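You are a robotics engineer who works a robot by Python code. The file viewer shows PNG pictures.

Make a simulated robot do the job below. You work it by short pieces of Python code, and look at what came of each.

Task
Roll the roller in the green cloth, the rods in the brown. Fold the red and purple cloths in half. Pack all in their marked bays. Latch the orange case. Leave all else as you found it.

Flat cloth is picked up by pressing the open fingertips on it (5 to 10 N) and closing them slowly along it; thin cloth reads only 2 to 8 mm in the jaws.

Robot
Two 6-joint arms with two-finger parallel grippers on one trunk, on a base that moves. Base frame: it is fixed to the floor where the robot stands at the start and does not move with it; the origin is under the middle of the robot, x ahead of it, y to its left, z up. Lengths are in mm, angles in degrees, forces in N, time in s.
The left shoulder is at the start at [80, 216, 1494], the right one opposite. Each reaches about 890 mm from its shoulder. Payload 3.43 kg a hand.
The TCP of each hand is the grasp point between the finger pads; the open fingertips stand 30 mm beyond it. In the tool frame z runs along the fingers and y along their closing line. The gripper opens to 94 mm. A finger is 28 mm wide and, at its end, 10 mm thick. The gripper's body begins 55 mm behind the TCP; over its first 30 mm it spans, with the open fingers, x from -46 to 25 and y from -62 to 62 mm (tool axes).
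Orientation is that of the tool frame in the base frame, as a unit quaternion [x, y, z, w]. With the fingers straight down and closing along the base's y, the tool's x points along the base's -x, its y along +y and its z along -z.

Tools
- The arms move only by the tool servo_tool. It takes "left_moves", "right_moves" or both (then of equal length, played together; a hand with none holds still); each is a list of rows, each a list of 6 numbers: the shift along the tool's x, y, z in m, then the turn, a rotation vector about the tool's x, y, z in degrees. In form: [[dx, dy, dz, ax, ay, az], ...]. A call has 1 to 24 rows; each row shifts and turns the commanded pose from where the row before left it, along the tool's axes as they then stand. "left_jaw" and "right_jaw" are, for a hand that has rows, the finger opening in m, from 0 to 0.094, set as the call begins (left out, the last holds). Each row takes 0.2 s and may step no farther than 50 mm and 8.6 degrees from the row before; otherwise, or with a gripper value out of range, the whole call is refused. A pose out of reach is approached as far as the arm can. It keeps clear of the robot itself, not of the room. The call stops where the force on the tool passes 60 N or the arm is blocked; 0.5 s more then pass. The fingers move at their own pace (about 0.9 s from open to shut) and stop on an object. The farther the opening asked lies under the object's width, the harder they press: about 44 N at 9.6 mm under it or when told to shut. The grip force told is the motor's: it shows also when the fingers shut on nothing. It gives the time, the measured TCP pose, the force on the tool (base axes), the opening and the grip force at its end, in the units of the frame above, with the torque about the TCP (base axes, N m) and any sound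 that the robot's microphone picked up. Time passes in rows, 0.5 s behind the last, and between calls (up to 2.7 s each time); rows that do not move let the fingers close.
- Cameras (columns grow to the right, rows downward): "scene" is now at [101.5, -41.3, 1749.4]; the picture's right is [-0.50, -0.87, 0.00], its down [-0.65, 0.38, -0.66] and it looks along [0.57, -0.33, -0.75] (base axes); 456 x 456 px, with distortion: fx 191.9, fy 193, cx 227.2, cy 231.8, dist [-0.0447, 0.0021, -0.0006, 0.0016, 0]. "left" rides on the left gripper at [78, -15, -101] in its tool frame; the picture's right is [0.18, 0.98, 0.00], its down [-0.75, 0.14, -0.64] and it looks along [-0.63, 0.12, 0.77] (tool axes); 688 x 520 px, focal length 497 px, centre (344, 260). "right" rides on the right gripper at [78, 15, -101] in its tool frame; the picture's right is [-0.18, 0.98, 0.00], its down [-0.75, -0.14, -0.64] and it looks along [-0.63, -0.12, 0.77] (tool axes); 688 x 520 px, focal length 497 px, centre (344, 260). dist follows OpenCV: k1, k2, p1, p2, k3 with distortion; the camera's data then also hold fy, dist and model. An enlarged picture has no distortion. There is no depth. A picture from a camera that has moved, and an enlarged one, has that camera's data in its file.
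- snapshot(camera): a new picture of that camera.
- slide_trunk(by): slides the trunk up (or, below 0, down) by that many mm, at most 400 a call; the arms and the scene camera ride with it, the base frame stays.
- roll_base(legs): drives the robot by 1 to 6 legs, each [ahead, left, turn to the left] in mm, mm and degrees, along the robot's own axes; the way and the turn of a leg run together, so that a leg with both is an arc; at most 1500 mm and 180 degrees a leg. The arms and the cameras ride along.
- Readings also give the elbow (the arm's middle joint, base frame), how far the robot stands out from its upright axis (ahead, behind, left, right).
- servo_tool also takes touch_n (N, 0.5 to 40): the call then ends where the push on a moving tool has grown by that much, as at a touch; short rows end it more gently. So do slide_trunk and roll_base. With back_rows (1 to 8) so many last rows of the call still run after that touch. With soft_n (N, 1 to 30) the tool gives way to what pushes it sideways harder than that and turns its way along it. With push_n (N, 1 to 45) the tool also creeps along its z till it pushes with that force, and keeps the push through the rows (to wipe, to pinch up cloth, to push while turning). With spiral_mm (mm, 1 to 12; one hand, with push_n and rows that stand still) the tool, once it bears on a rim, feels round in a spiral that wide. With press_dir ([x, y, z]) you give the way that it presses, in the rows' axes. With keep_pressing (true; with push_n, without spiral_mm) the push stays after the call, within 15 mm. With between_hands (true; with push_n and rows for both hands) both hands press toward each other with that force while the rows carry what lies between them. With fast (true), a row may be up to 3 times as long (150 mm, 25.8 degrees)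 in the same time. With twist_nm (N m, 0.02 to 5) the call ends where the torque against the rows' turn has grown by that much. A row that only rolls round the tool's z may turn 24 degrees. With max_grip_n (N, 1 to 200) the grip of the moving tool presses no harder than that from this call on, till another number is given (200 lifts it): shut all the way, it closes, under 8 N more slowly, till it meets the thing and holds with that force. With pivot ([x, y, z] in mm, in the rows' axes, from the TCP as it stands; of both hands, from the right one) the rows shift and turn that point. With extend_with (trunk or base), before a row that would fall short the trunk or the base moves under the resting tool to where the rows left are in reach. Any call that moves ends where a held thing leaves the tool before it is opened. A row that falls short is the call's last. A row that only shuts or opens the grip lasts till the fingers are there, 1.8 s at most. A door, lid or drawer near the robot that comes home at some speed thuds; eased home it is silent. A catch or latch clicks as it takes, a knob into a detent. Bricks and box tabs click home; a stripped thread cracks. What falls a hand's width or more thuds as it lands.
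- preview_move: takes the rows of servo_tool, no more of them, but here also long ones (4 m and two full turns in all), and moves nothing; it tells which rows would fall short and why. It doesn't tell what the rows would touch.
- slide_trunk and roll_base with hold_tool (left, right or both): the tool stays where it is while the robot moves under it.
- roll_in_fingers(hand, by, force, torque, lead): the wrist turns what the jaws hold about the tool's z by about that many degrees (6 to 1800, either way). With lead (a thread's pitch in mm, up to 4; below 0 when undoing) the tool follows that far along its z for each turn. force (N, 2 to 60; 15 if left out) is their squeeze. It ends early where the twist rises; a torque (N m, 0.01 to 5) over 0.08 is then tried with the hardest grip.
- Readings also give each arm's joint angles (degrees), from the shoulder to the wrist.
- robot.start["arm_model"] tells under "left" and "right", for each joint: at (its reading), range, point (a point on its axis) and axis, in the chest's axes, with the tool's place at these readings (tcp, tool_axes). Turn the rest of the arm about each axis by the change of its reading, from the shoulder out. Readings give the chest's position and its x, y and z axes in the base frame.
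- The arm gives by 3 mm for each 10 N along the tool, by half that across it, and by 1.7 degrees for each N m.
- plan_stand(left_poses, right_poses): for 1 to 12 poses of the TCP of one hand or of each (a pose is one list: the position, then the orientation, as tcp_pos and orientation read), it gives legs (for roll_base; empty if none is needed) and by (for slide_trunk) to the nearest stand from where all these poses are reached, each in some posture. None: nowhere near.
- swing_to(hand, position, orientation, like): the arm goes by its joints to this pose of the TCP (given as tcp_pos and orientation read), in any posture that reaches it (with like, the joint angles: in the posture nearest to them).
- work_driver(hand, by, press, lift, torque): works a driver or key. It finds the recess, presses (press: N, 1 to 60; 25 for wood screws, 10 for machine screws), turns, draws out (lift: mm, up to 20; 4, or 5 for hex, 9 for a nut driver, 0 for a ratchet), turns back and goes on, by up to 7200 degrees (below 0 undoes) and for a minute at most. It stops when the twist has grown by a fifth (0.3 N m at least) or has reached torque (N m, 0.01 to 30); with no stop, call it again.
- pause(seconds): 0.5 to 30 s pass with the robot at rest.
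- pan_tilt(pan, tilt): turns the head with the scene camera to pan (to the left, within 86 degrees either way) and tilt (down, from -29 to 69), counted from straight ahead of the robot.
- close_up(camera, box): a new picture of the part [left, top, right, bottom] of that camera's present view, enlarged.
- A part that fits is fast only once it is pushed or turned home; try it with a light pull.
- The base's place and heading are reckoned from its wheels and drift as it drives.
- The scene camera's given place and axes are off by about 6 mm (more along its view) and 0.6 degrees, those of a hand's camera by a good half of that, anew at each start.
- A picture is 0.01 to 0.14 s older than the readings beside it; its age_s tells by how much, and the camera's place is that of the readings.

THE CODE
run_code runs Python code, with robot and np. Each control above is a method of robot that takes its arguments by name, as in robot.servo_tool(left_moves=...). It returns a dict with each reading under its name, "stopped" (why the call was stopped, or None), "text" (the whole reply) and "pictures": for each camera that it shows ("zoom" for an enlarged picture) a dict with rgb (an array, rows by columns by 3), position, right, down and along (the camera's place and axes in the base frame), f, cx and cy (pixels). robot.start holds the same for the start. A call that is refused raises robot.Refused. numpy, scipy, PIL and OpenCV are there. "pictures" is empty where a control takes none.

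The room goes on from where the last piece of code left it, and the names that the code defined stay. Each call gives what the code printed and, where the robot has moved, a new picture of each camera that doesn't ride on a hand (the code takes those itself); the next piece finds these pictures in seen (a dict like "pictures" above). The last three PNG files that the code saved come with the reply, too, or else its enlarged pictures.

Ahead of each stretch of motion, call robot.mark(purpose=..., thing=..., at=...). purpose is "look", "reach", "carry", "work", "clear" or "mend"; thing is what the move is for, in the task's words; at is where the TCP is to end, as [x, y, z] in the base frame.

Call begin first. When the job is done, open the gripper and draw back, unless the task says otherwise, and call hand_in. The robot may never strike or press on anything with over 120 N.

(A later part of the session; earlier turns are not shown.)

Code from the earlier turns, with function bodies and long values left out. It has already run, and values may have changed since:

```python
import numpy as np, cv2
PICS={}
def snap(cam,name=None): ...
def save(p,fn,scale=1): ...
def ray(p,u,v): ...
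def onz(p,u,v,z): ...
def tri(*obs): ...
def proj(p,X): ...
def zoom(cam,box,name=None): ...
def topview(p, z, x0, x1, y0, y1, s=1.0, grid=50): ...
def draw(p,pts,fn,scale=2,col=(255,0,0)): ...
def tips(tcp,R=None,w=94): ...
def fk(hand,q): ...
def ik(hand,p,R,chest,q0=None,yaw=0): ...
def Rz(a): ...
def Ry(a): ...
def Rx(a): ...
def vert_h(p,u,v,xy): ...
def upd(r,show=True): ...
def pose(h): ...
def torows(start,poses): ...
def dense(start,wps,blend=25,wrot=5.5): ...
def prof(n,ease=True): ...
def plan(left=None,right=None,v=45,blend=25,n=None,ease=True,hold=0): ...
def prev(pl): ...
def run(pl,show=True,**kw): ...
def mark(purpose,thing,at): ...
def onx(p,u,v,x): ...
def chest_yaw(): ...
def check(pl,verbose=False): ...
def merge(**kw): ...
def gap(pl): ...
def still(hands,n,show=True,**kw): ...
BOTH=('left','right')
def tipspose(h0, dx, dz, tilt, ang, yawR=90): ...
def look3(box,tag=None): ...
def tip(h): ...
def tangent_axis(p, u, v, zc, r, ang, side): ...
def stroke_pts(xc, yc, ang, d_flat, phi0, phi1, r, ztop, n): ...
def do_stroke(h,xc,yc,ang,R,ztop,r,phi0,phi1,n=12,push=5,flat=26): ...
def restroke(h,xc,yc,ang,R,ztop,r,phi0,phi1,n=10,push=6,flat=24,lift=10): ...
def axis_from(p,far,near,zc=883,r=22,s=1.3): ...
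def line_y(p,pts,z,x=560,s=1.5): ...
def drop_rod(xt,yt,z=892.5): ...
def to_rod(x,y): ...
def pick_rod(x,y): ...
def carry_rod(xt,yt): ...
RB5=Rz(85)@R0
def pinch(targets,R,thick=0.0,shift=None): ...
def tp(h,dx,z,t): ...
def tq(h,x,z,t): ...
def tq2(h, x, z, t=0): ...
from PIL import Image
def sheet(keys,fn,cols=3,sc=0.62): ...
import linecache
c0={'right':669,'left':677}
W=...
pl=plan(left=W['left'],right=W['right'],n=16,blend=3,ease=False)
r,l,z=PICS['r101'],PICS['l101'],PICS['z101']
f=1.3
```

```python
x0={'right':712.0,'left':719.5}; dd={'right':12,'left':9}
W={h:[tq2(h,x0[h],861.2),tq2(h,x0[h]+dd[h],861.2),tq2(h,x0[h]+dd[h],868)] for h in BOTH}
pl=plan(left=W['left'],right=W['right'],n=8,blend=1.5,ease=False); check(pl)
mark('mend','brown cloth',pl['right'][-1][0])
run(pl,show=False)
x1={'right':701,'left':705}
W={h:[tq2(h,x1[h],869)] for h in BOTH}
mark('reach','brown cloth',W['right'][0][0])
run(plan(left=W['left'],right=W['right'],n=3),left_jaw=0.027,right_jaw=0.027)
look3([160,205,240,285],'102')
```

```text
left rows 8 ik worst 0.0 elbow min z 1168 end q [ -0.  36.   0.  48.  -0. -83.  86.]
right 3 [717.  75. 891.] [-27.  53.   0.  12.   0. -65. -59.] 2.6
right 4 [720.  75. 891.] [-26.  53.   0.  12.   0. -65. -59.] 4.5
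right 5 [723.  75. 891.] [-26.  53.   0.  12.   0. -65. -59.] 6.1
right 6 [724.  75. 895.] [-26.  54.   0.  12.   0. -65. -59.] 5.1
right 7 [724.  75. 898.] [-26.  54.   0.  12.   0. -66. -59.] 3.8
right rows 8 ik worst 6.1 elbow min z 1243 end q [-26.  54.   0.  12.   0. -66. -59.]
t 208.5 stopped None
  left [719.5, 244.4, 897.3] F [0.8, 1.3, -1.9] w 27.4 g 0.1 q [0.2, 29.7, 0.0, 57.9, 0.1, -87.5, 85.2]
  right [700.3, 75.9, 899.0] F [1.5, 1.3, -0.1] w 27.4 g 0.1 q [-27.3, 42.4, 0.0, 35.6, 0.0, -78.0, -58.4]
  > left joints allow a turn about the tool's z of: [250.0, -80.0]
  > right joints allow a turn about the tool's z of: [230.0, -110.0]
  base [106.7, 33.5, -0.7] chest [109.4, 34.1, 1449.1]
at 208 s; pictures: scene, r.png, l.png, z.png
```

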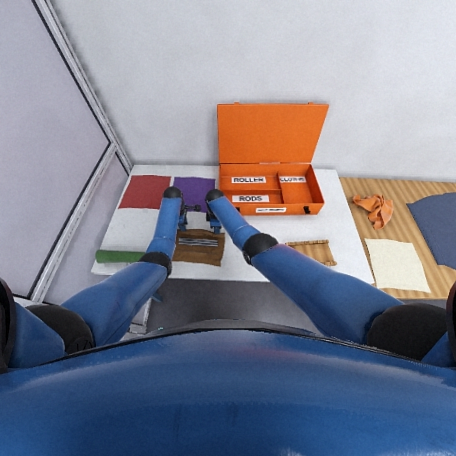

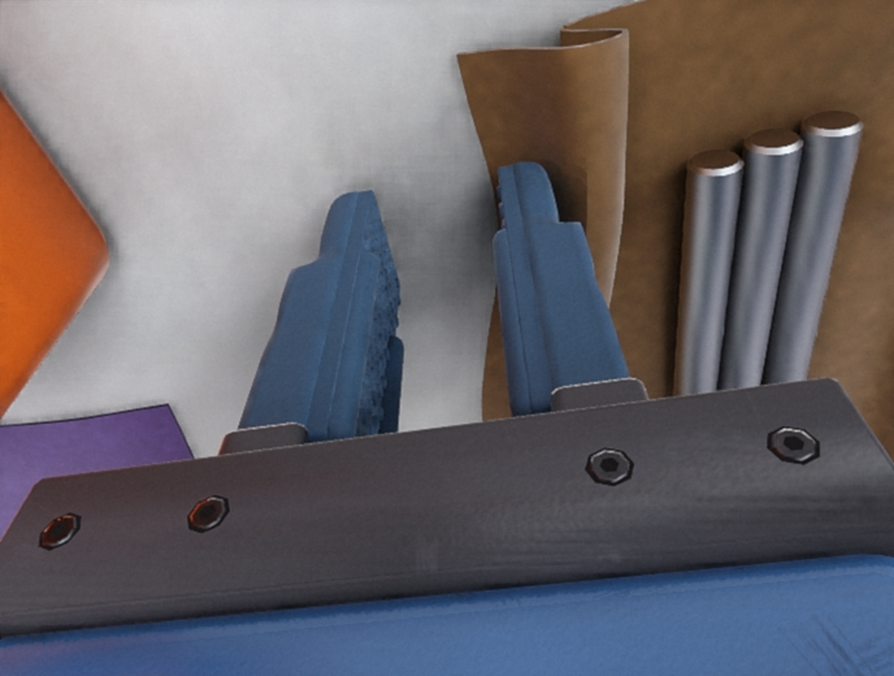

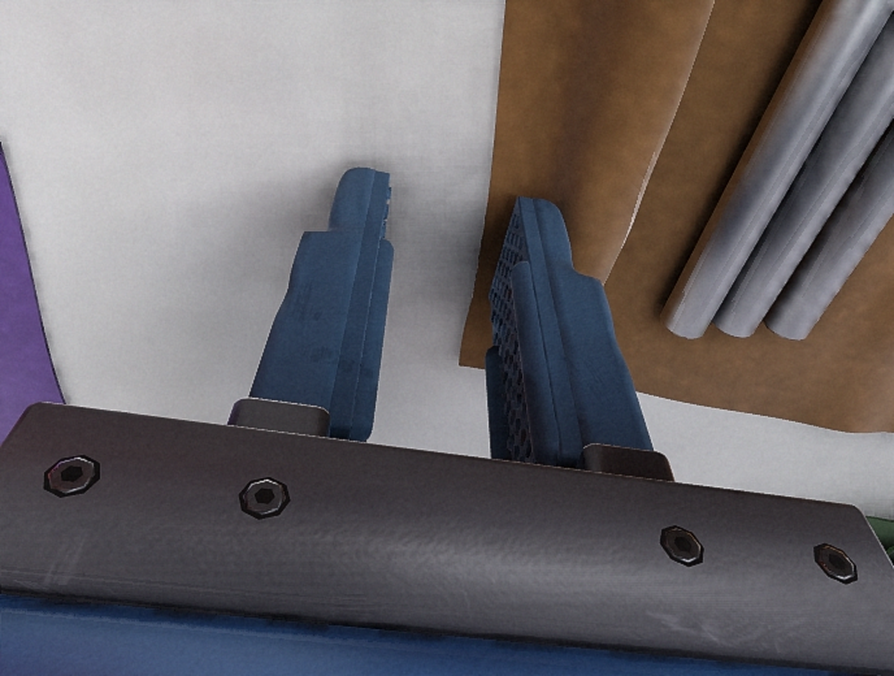

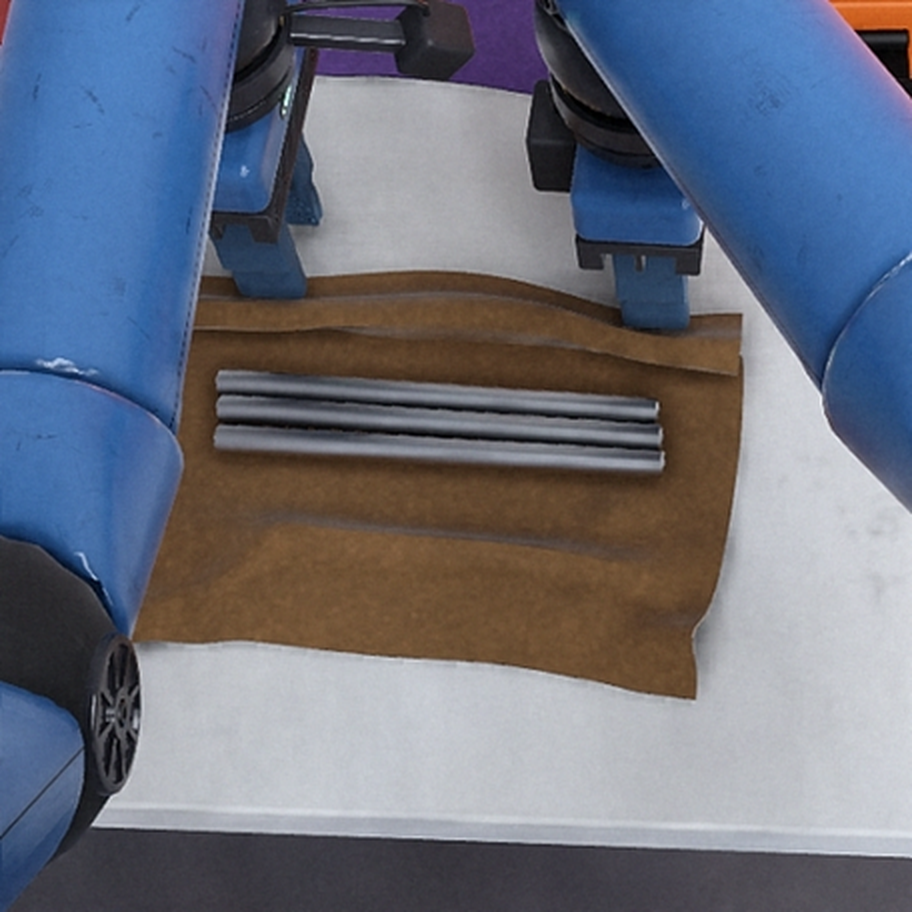

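```python
r,l=PICS['r102'],PICS['l102']
print('r hem',onz(r,458/f,54/f,862),onz(r,492/f,180/f,862),onz(r,483/f,380/f,862),'lip',onz(r,627/f,170/f,867),'valley',onz(r,562/f,30/f,863))
print('l hem',onz(l,487/f,220/f,862),onz(l,460/f,365/f,862),'lip',onz(l,640/f,210/f,867))
x0={'right':701,'left':706}; dd={'right':27,'left':22}
def tl(h,x,z,t):  # z is the height of the near fingertip
    return tq2(h,x,z+22*np.sin(np.radians(t)),t)
W={h:[tl(h,x0[h],861.6,3),tl(h,x0[h]+dd[h],861.2,6),tl(h,x0[h]+dd[h]+1,882,5),tq2(h,x0[h]+6,884,0)] for h in BOTH}
pl=plan(left=W['left'],right=W['right'],n=16,blend=1.5,ease=False); check(pl)
mark('mend','brown cloth',pl['right'][-1][0])
run(pl)
look3([160,205,240,285],'103')
```

```text
r hem [687.9  37.7 862. ] [687.5  66.7 862. ] [704.4 128.3 862. ] lip [657.9  69.9 867. ] valley [666.8  38.6 863. ]
l hem [710.1 241.4 862. ] [711.5 288.3 862. ] lip [676.5 232.8 867. ]
left rows 16 ik worst 0.0 elbow min z 1146 end q [  0.  31.   0.  59.  -0. -90.  86.]
right rows 16 ik worst 0.0 elbow min z 1195 end q [-27.  43.   0.  37.   0. -80. -59.]
t 212.3 stopped None
  left [727.4, 243.6, 914.6] F [-0.1, -0.1, -1.0] w 27.4 g 0.0 q [0.1, 31.1, 0.0, 58.8, 0.0, -90.0, 85.7]
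  right [707.7, 76.7, 913.2] F [1.1, 1.7, 0.6] w 27.4 g 0.1 q [-27.1, 43.7, 0.0, 35.9, -0.1, -79.9, -58.2]
  > left joints allow a turn about the tool's z of: [250.0, -80.0]
  > right joints allow a turn about the tool's z of: [230.0, -110.0]
  base [106.7, 33.5, -0.7] chest [109.7, 34.0, 1449.1]
at 212 s; pictures: scene, r.png, l.png, z.png
```

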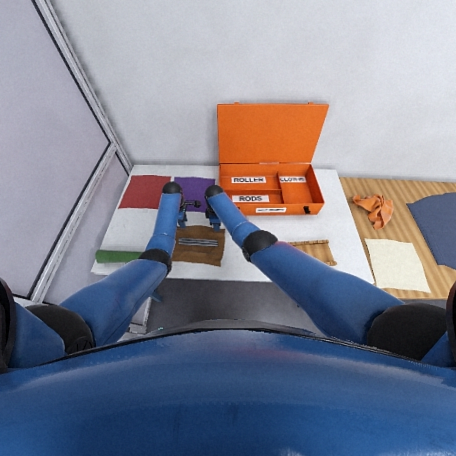

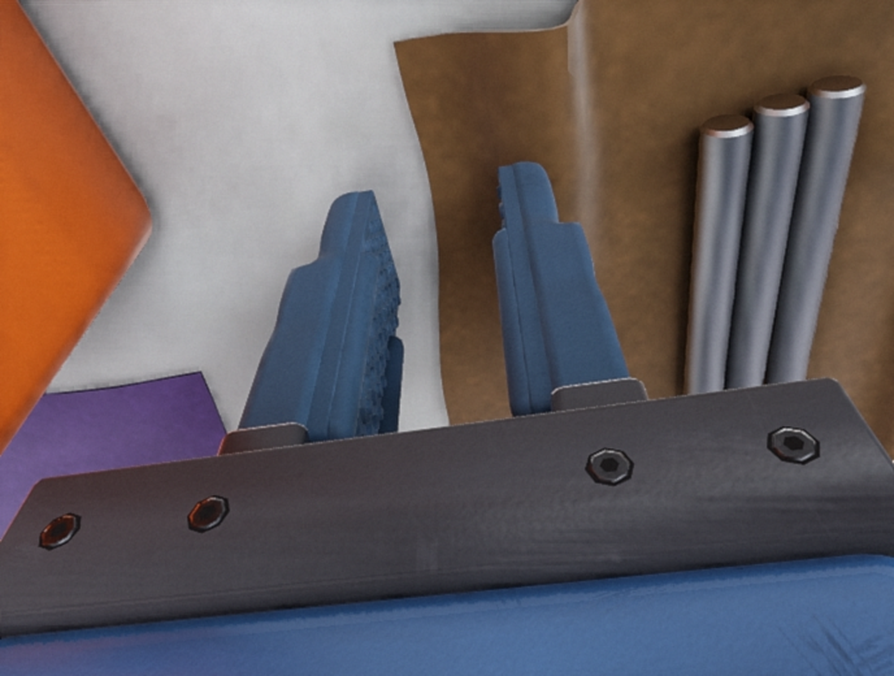

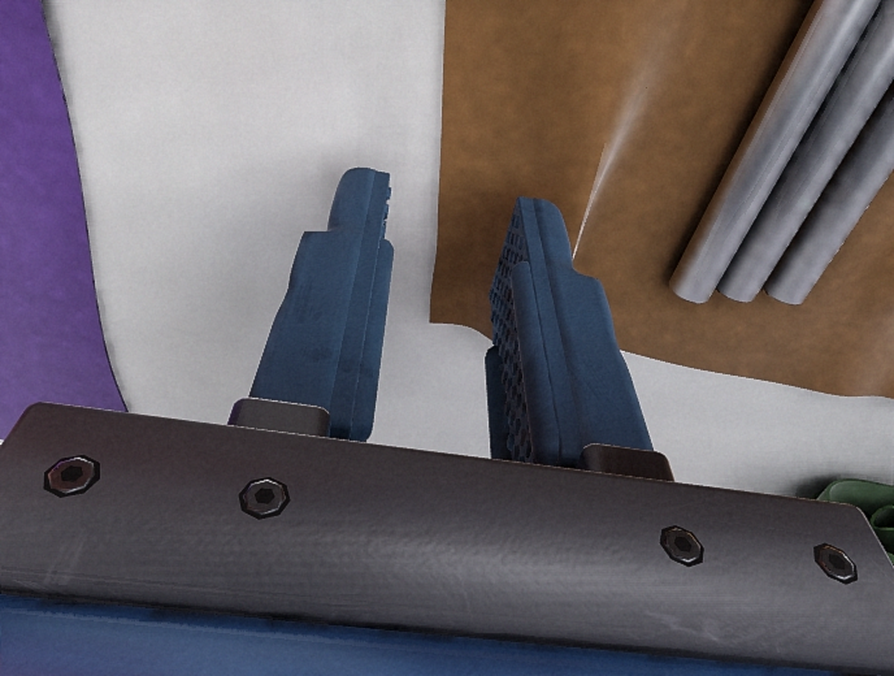

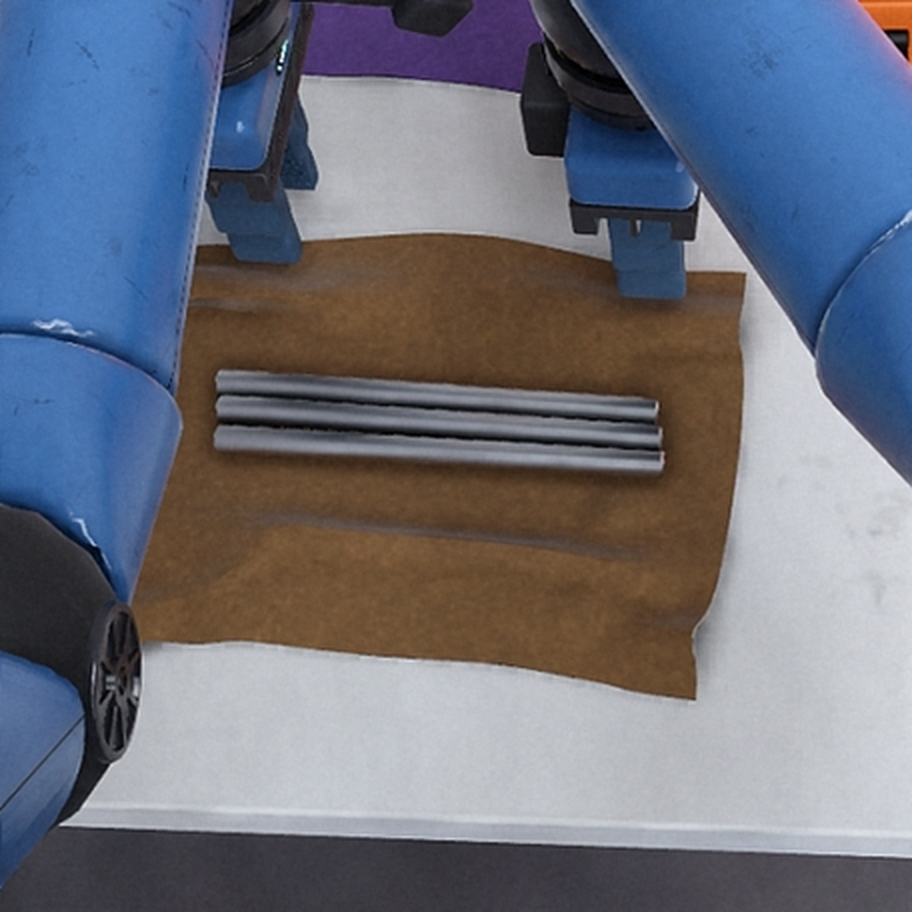

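```python
r,l=PICS['r103'],PICS['l103']
hr=[onz(r,u/f,v/f,861.5) for u,v in[(395,42),(425,160),(437,230),(440,330)]]; hl=[onz(l,u/f,v/f,861.5) for u,v in[(444,60),(439,200),(431,322)]]
print(hr,hl)
xr=np.interp(80,[p[1] for p in hr],[p[0] for p in hr]); xl=np.interp(248,[p[1] for p in hl],[p[0] for p in hl]); print(xr,xl)
T={'right':(xr-17,80),'left':(xl-17,248)}
mark('work','brown cloth',[T['right'][0],80,892])
run(plan(**{h:[([T[h][0],T[h][1],906],RB5)] for h in BOTH},n=3),show=False)
pinch(T,RB5,shift=Rz(-5)@[-6,0,0])
look3([160,205,240,285],'104')
```

```text
[array([708.5,  36.3, 861.5]), array([710.4,  64.7, 861.5]), array([713.2,  84.8, 861.5]), array([722.2, 118.4, 861.5])] [array([731. , 210.6, 861.5]), array([728.9, 245.9, 861.5]), array([727.5, 286.9, 861.5])]
712.4943262501438 728.819874464334
pressed [('right', [695.8, 79.9, 891.6], [0.7, 0.3, 6.4]), ('left', [712.0, 248.6, 891.7], [0.6, 0.7, 8.5])]
pinched [('right', [689.8, 81.3, 891.8], [0.9, 4.1, 5.8], 1.8, 26.7), ('left', [706.7, 248.7, 891.8], [0.2, -1.2, 5.9], 0.0, 34.4)] None
at 217 s; pictures: scene, r.png, l.png, z.png
```

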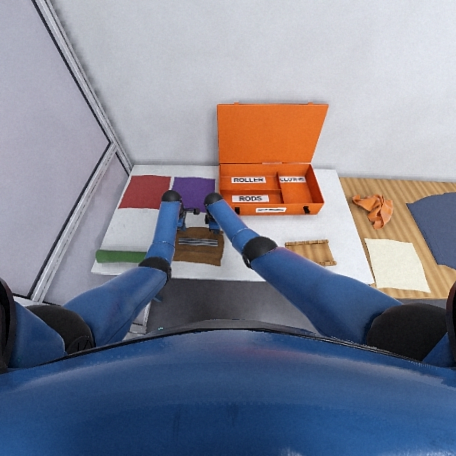

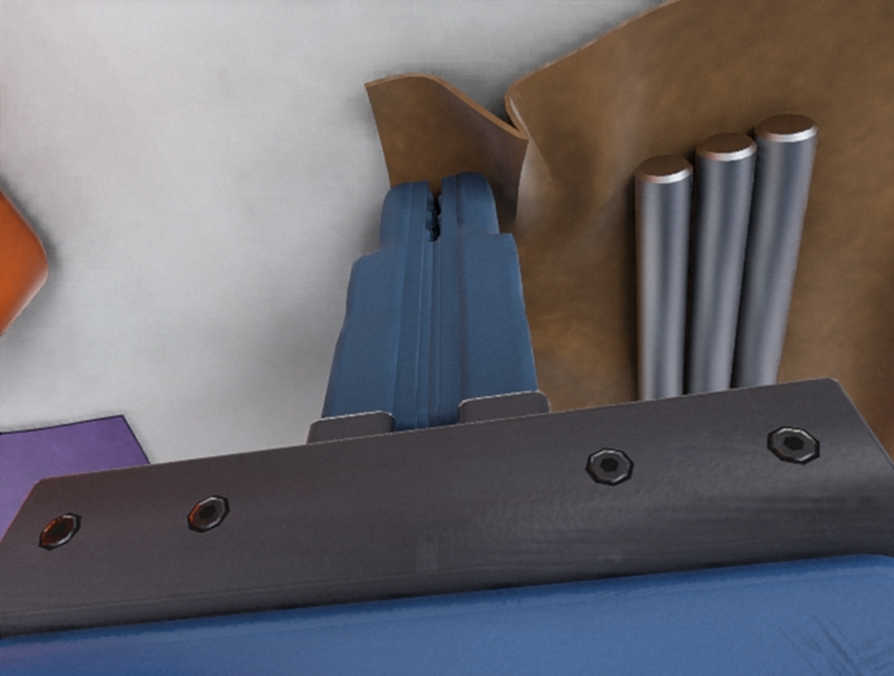

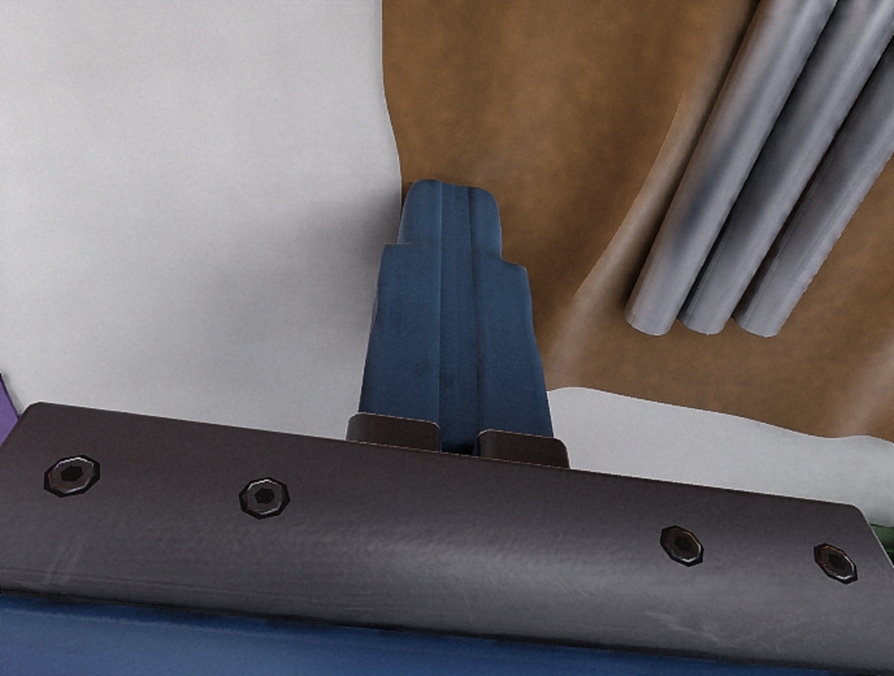

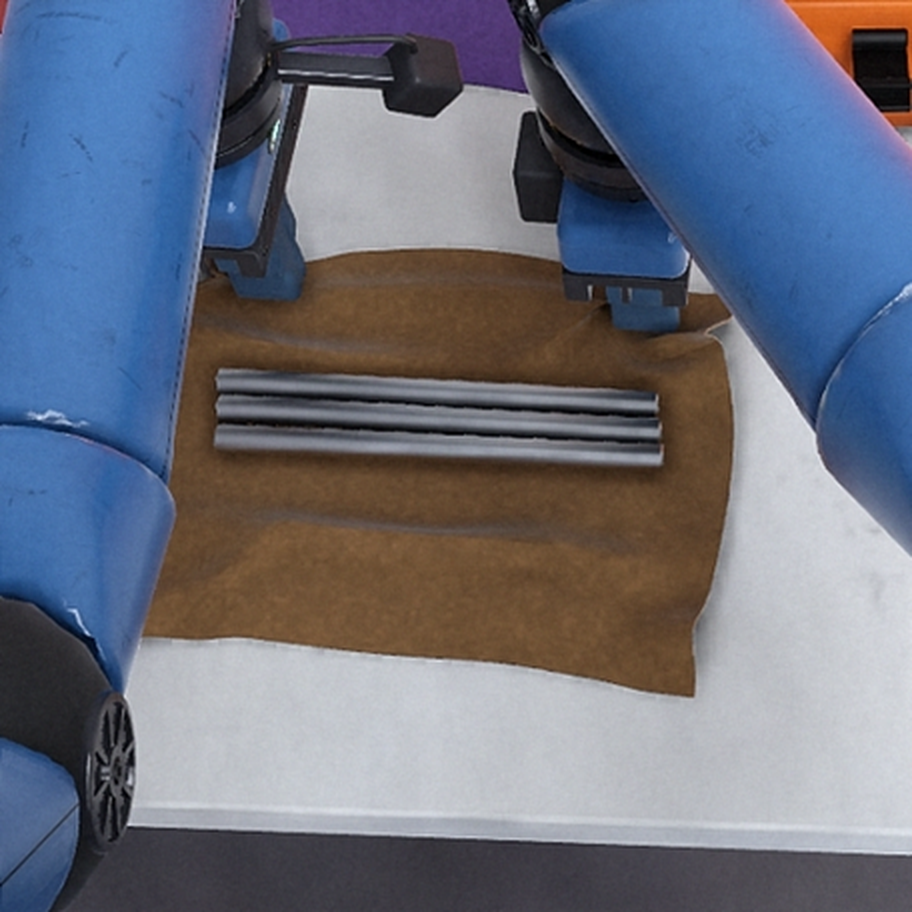

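```python
mark('mend','brown cloth',[690,82,908])
pl=plan(right=[([690,81,897],RB5),([689,82,909],RB5)],left=[([706,249,897],RB5),([701,250,909],RB5)],n=4,blend=2,ease=False)
pl=merge(left=(pl['left'],1),right=(pl['right'],1))
run(pl,left_jaw=0.012,right_jaw=0.012,show=False)
still(BOTH,1,left_jaw=0.038,right_jaw=0.038)
look3([160,205,240,285],'105')
```

```text
t 220.7 stopped None
  left [700.4, 250.6, 904.6] F [-0.8, 2.0, -2.1] w 38.0 g 0.1 q [0.9, 25.8, 0.0, 65.7, 0.1, -91.6, 85.2]
  right [688.8, 81.8, 906.1] F [-0.4, 1.2, -0.1] w 37.8 g 0.0 q [-28.4, 39.6, 0.0, 42.1, 0.0, -82.1, -57.1]
  > left joints allow a turn about the tool's z of: [250.0, -80.0]
  > right joints allow a turn about the tool's z of: [230.0, -110.0]
  base [106.7, 33.5, -0.7] chest [109.4, 33.9, 1449.1]
at 221 s; pictures: scene, r.png, l.png, z.png
```

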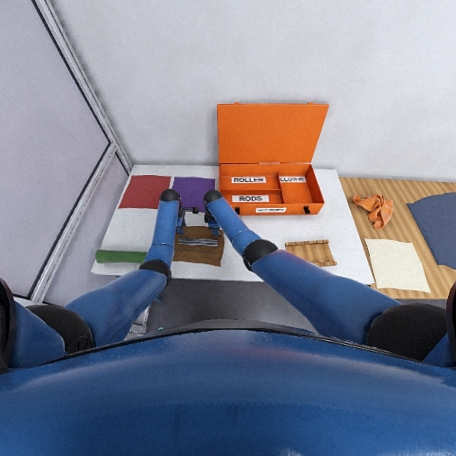

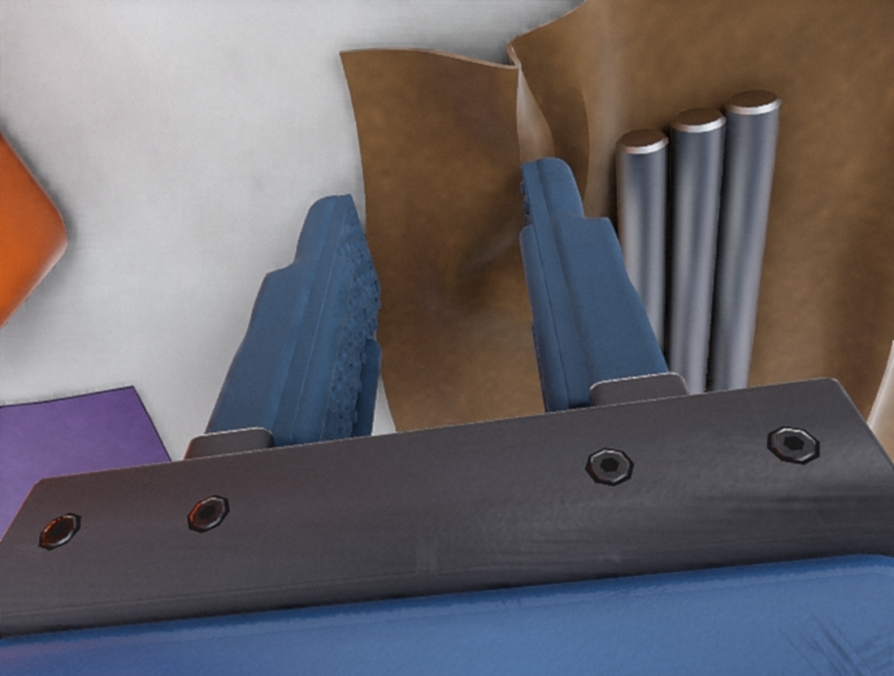

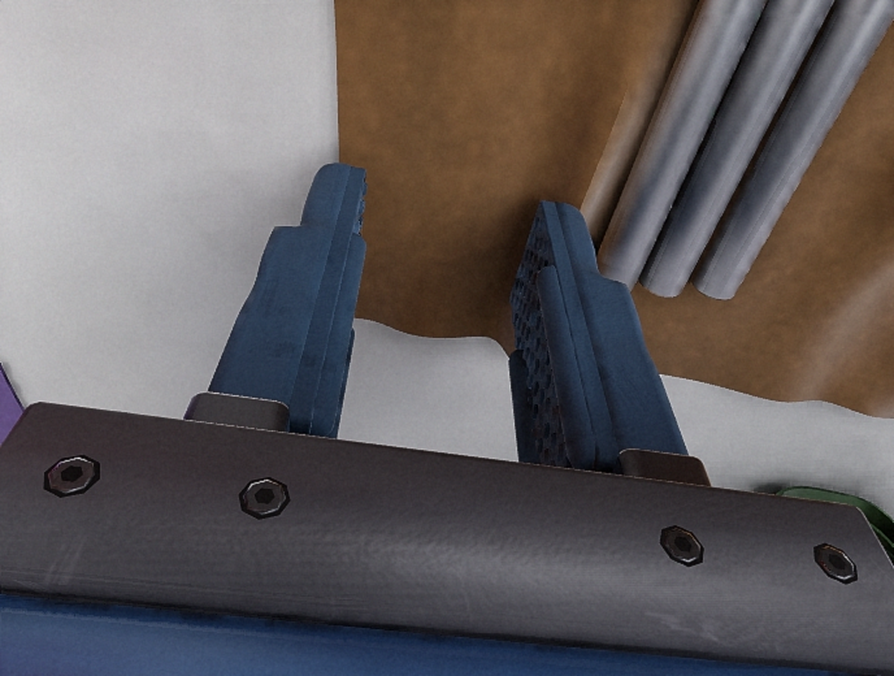

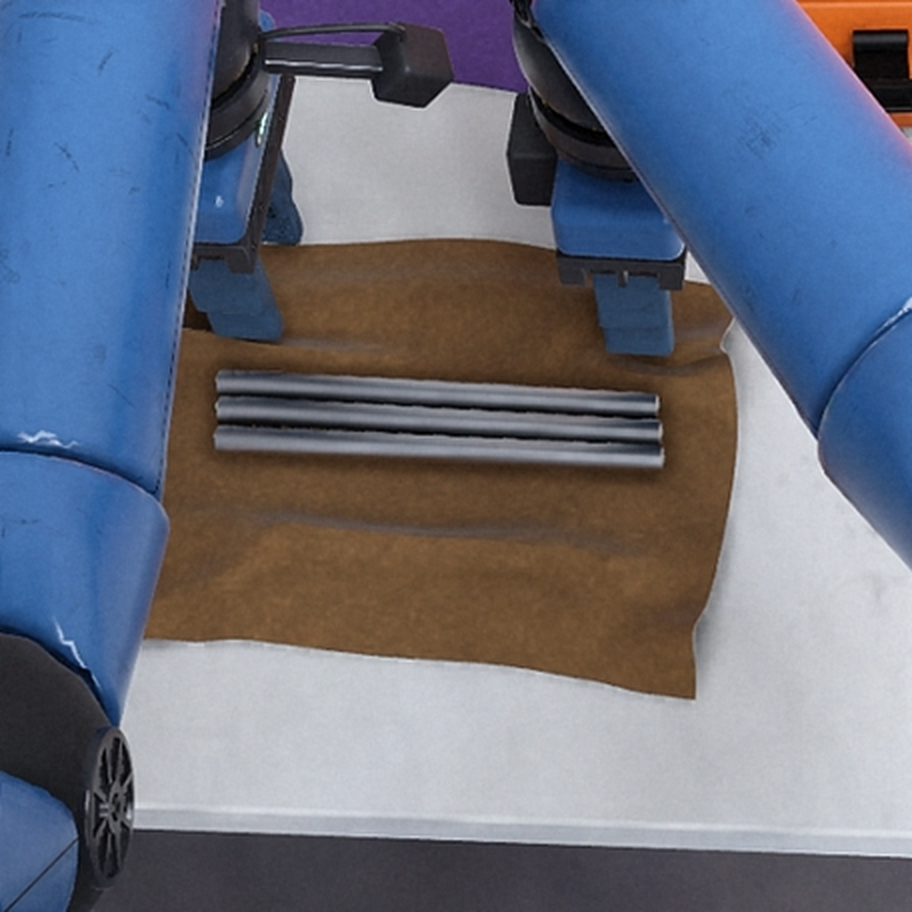

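```python
r,l=PICS['r105'],PICS['l105']
print([onz(r,u/f,v/f,861.5) for u,v in[(341,52),(364,200),(381,340)]],[onz(l,u/f,v/f,861.5) for u,v in[(336,60),(339,160)]])
print('F',onz(r,642/f,140/f,867.5),onz(r,752/f,103/f,867.5),onz(l,620/f,272/f,867.5),onz(l,713/f,285/f,867.5))
T={'right':(684,82),'left':(699,250)}
mark('work','brown cloth',[680,82,892])
run(plan(**{h:[([T[h][0],T[h][1],901],RB5)] for h in BOTH},n=2),show=False)
pinch(T,RB5,shift=Rz(-5)@[-4,0,0])
look3([160,205,240,285],'106')
```

```text
[array([700.4,  38.4, 861.5]), array([708. ,  72.8, 861.5]), array([719.1, 117. , 861.5])] [array([727.5, 217. , 861.5]), array([726.9, 239.6, 861.5])]
F [640.9  73.1 867.5] [617.2  71.2 867.5] [654.6 259.9 867.5] [629.4 261.3 867.5]
pressed [('right', [684.3, 82.6, 891.7], [-0.6, 0.1, 6.9]), ('left', [698.7, 249.8, 891.8], [-0.4, 1.6, 6.4])]
pinched [('right', [681.0, 82.9, 891.9], [0.5, 1.8, 8.4], 6.7, 23.6), ('left', [696.3, 249.7, 891.7], [1.6, 0.4, 7.1], 8.8, 28.4)] None
at 227 s; pictures: scene, r.png, l.png, z.png
```

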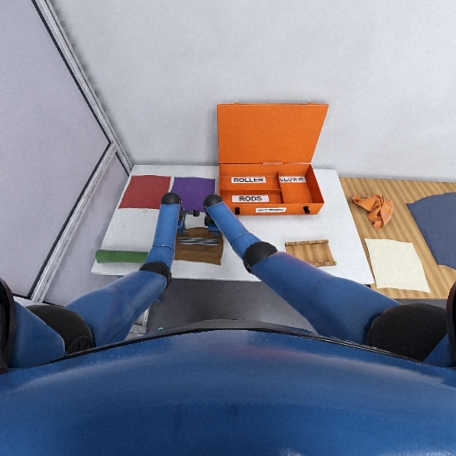

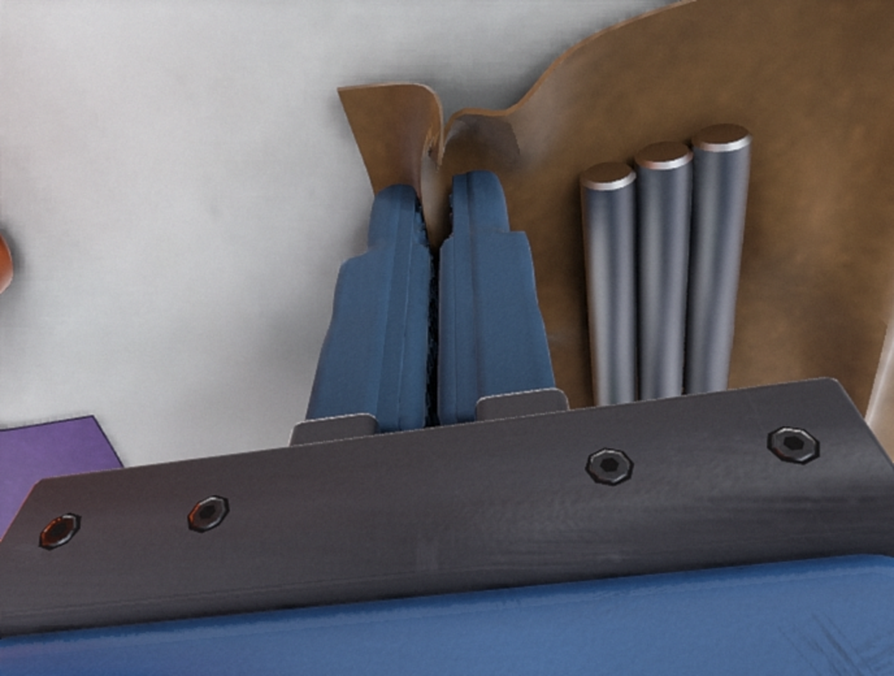

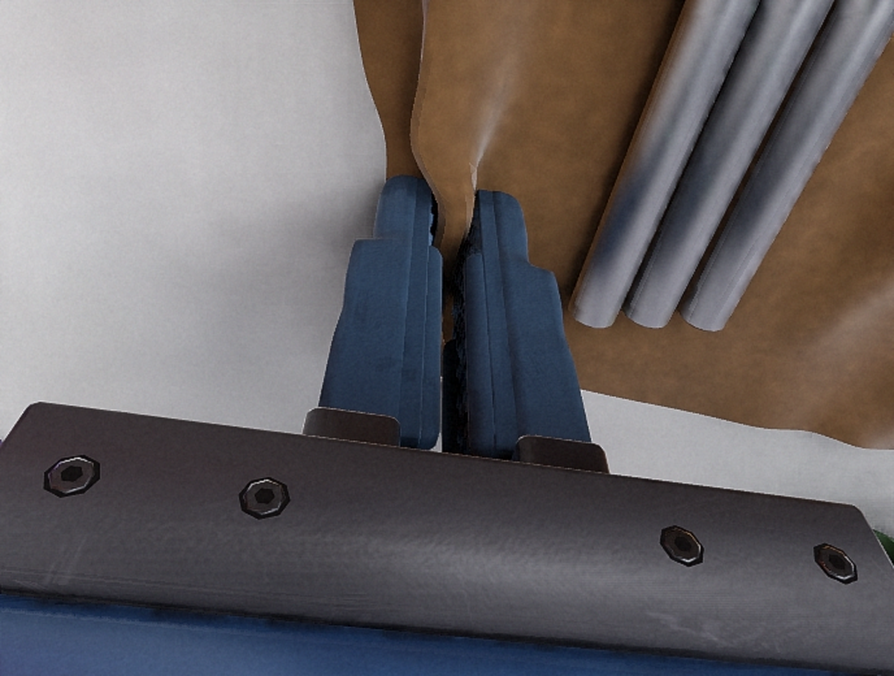

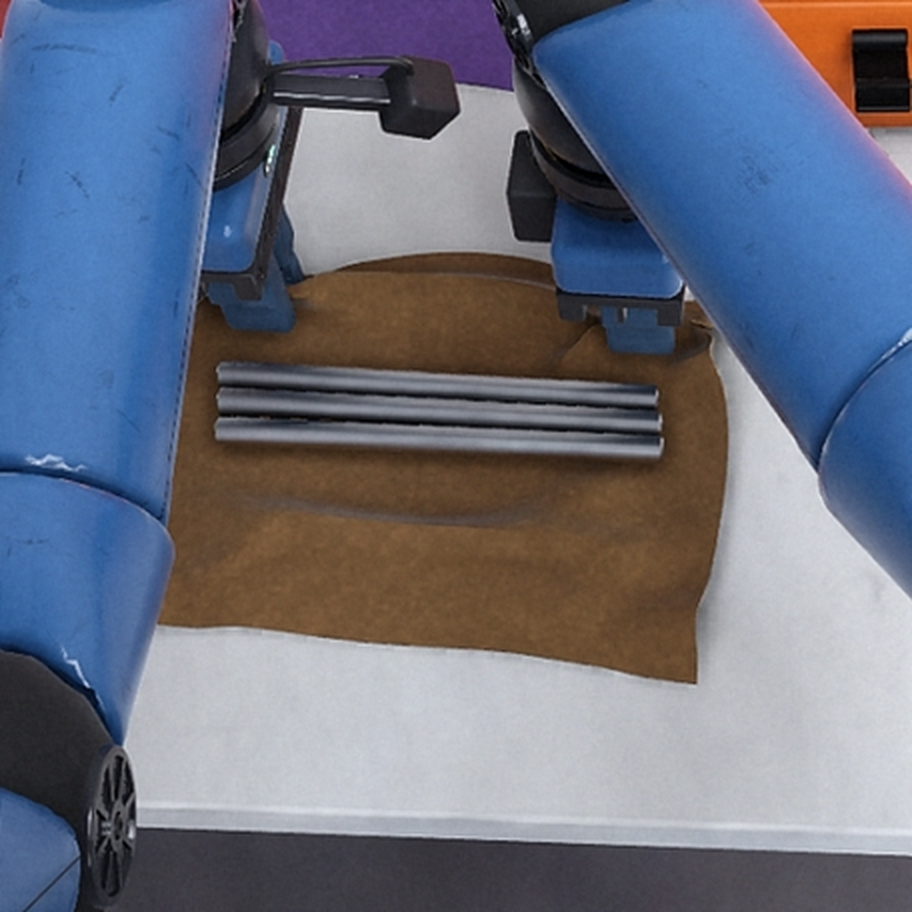

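```python
r,l=PICS['r106'],PICS['l106']
print('F,N',onz(r,608/f,175/f,867.5),onz(r,722/f,135/f,867.5),onz(l,596/f,314/f,867.5),onz(l,704/f,316/f,867.5))
T0={h:tip(h) for h in BOTH}; print(T0)
arc=[(-3,12,2),(-13,24,7),(-27,29,12),(-41,27,17),(-53,22.5,21),(-63,20,24)]
W={h:[tipspose(T0[h],a,b,t,-5) for a,b,t in arc] for h in BOTH}
pl=plan(left=W['left'],right=W['right'],n=22,blend=6); check(pl); print(gap(pl))
mark('work','brown cloth',pl['right'][-1][0])
run(pl)
look3([160,205,240,285],'107')
```

```text
F,N [643.9  72.8 867.5] [620.9  70.2 867.5] [658.4 263.5 867.5] [632.1 261.5 867.5]
{'left': array([696.6, 249.7, 861.7]), 'right': array([681.1,  82.9, 861.9])}
left rows 22 ik worst 0.0 elbow min z 1086 end q [  3.  -1.   0. 100.   3. -75.  82.]
right rows 22 ik worst 0.0 elbow min z 1105 end q [-40.  13.   0.  82. -17. -78. -44.]
86
t 231.2 stopped None
  left [619.9, 256.3, 905.7] F [1.1, -0.2, -0.2] w 7.0 g 28.1 q [3.2, -1.4, 0.0, 99.4, 3.4, -74.9, 82.4]
  right [605.0, 89.0, 906.8] F [-0.7, 1.8, 2.1] w 2.5 g 24.3 q [-40.2, 13.0, 0.0, 82.0, -16.7, -78.1, -44.4]
  > left joints allow a turn about the tool's z of: [250.0, -90.0]
  > right joints allow a turn about the tool's z of: [210.0, -120.0]
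  base [106.7, 33.5, -0.7] chest [108.8, 33.8, 1449.1]
at 231 s; pictures: scene, r.png, l.png, z.png
```

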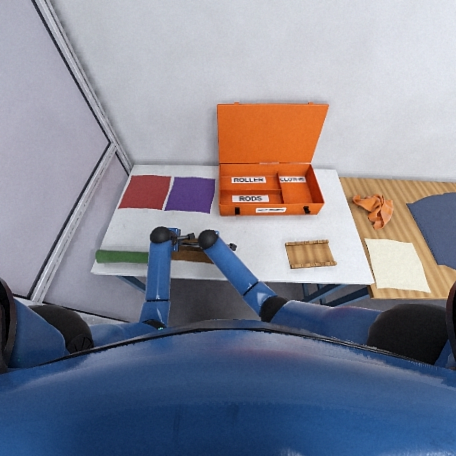

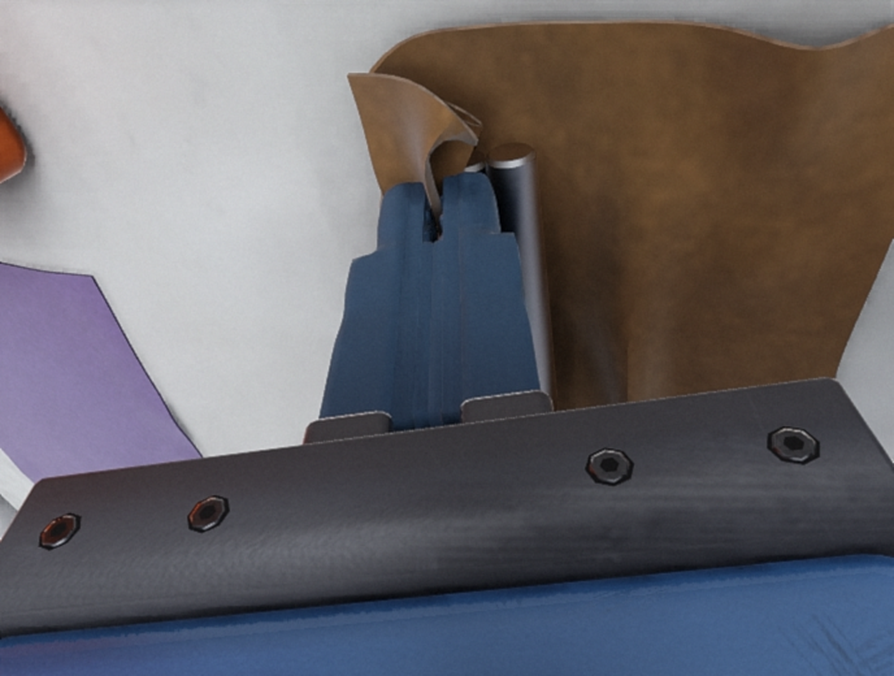

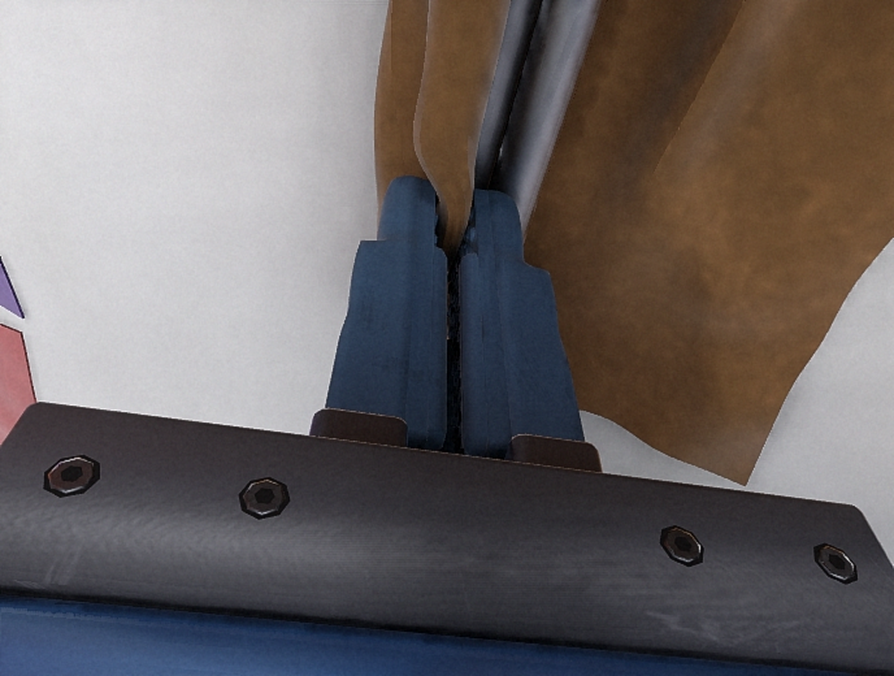

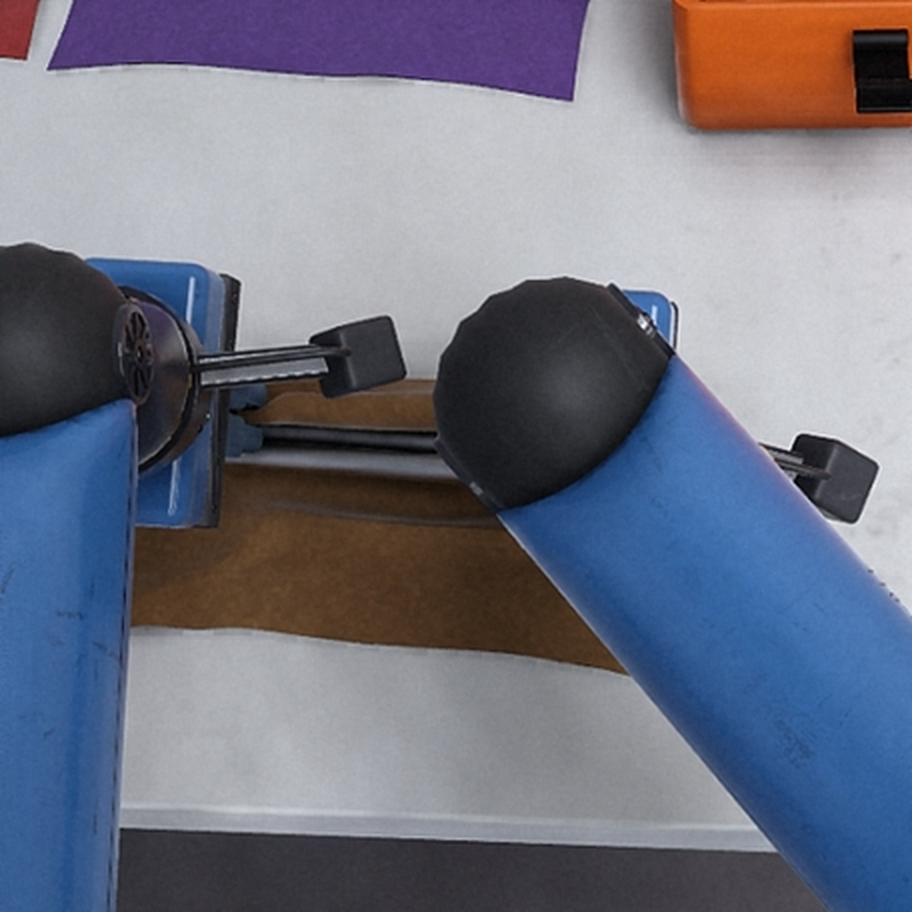

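```python
r,l=PICS['r107'],PICS['l107']
print('N',onz(r,512/f,155/f,867.5),onz(l,545/f,90/f,867.5),'M',onz(l,500/f,90/f,867.5),'flap front',onz(l,490/f,80/f,876),'ridge',onz(l,428/f,80/f,890),'hem',onz(l,378/f,80/f,880),onz(r,349/f,73/f,882))
print([tip(h) for h in BOTH])
save(zoom('right',[250,30,430,190]),'a.png',1.3); save(zoom('left',[250,0,490,200]),'b.png',1.3)
```

```text
N [602.   72.9 867.5] [618.1 220.6 867.5] M [627.7 222.7 867.5] flap front [627.6 218.7 876. ] ridge [635.1 217.2 890. ] hem [650.5 222.7 880. ] [626.3  46.2 882. ]
[array([631.7, 255.1, 878.2]), array([617. ,  88. , 879.3])]
at 231 s; pictures: a.png, b.png
```

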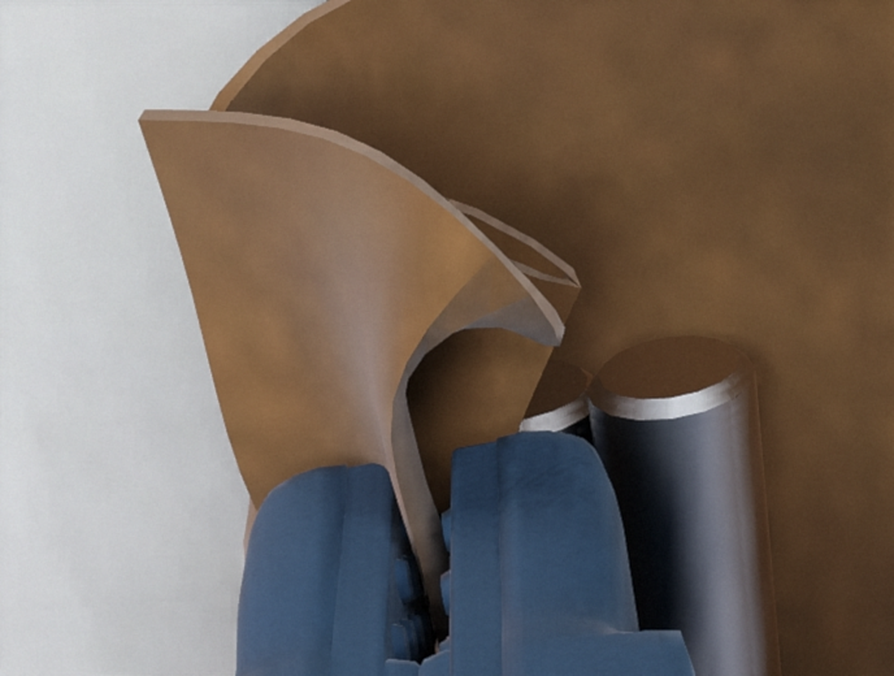

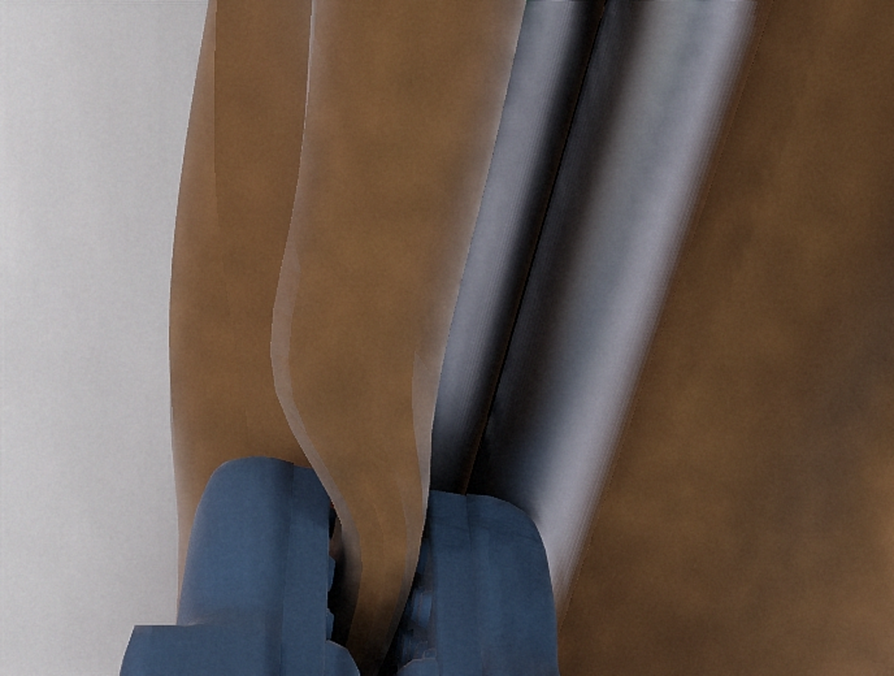

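```python
T1={h:tip(h) for h in BOTH}
W={'left':[tipspose(T1['left'],-5,2.5,12,-5)],'right':[tipspose(T1['right'],-8,2,12,-5)]}
pl=plan(left=W['left'],right=W['right'],n=5); check(pl); print(gap(pl))
mark('work','brown cloth',pl['left'][-1][0])
run(pl,show=False)
still(['left'],1,left_jaw=0.016)
look3([160,205,240,285],'108'); save(zoom('left',[250,0,490,200]),'l.png',1.3); save(zoom('right',[250,30,490,210]),'r.png',1.3)
```

```text
left rows 5 ik worst 0.0 elbow min z 1087 end q [  2.   5.   0.  95.   1. -88.  83.]
right rows 5 ik worst 0.0 elbow min z 1106 end q [-37.  18.   0.  78.  -8. -87. -49.]
86
t 233.6 stopped None
  left [620.7, 256.6, 909.5] F [-0.2, 1.7, -0.6] w 15.8 g 0.1 q [2.3, 4.9, 0.0, 95.1, 1.3, -88.1, 83.6]
  right [603.1, 89.4, 909.9] F [1.7, 1.1, 0.3] w 2.5 g 24.7 q [-37.2, 17.5, 0.0, 78.3, -8.3, -86.8, -48.4]
  > left joints allow a turn about the tool's z of: [250.0, -80.0]
  base [106.7, 33.5, -0.7] chest [109.2, 33.9, 1449.1]
at 234 s; pictures: scene, z.png, l.png, r.png
```

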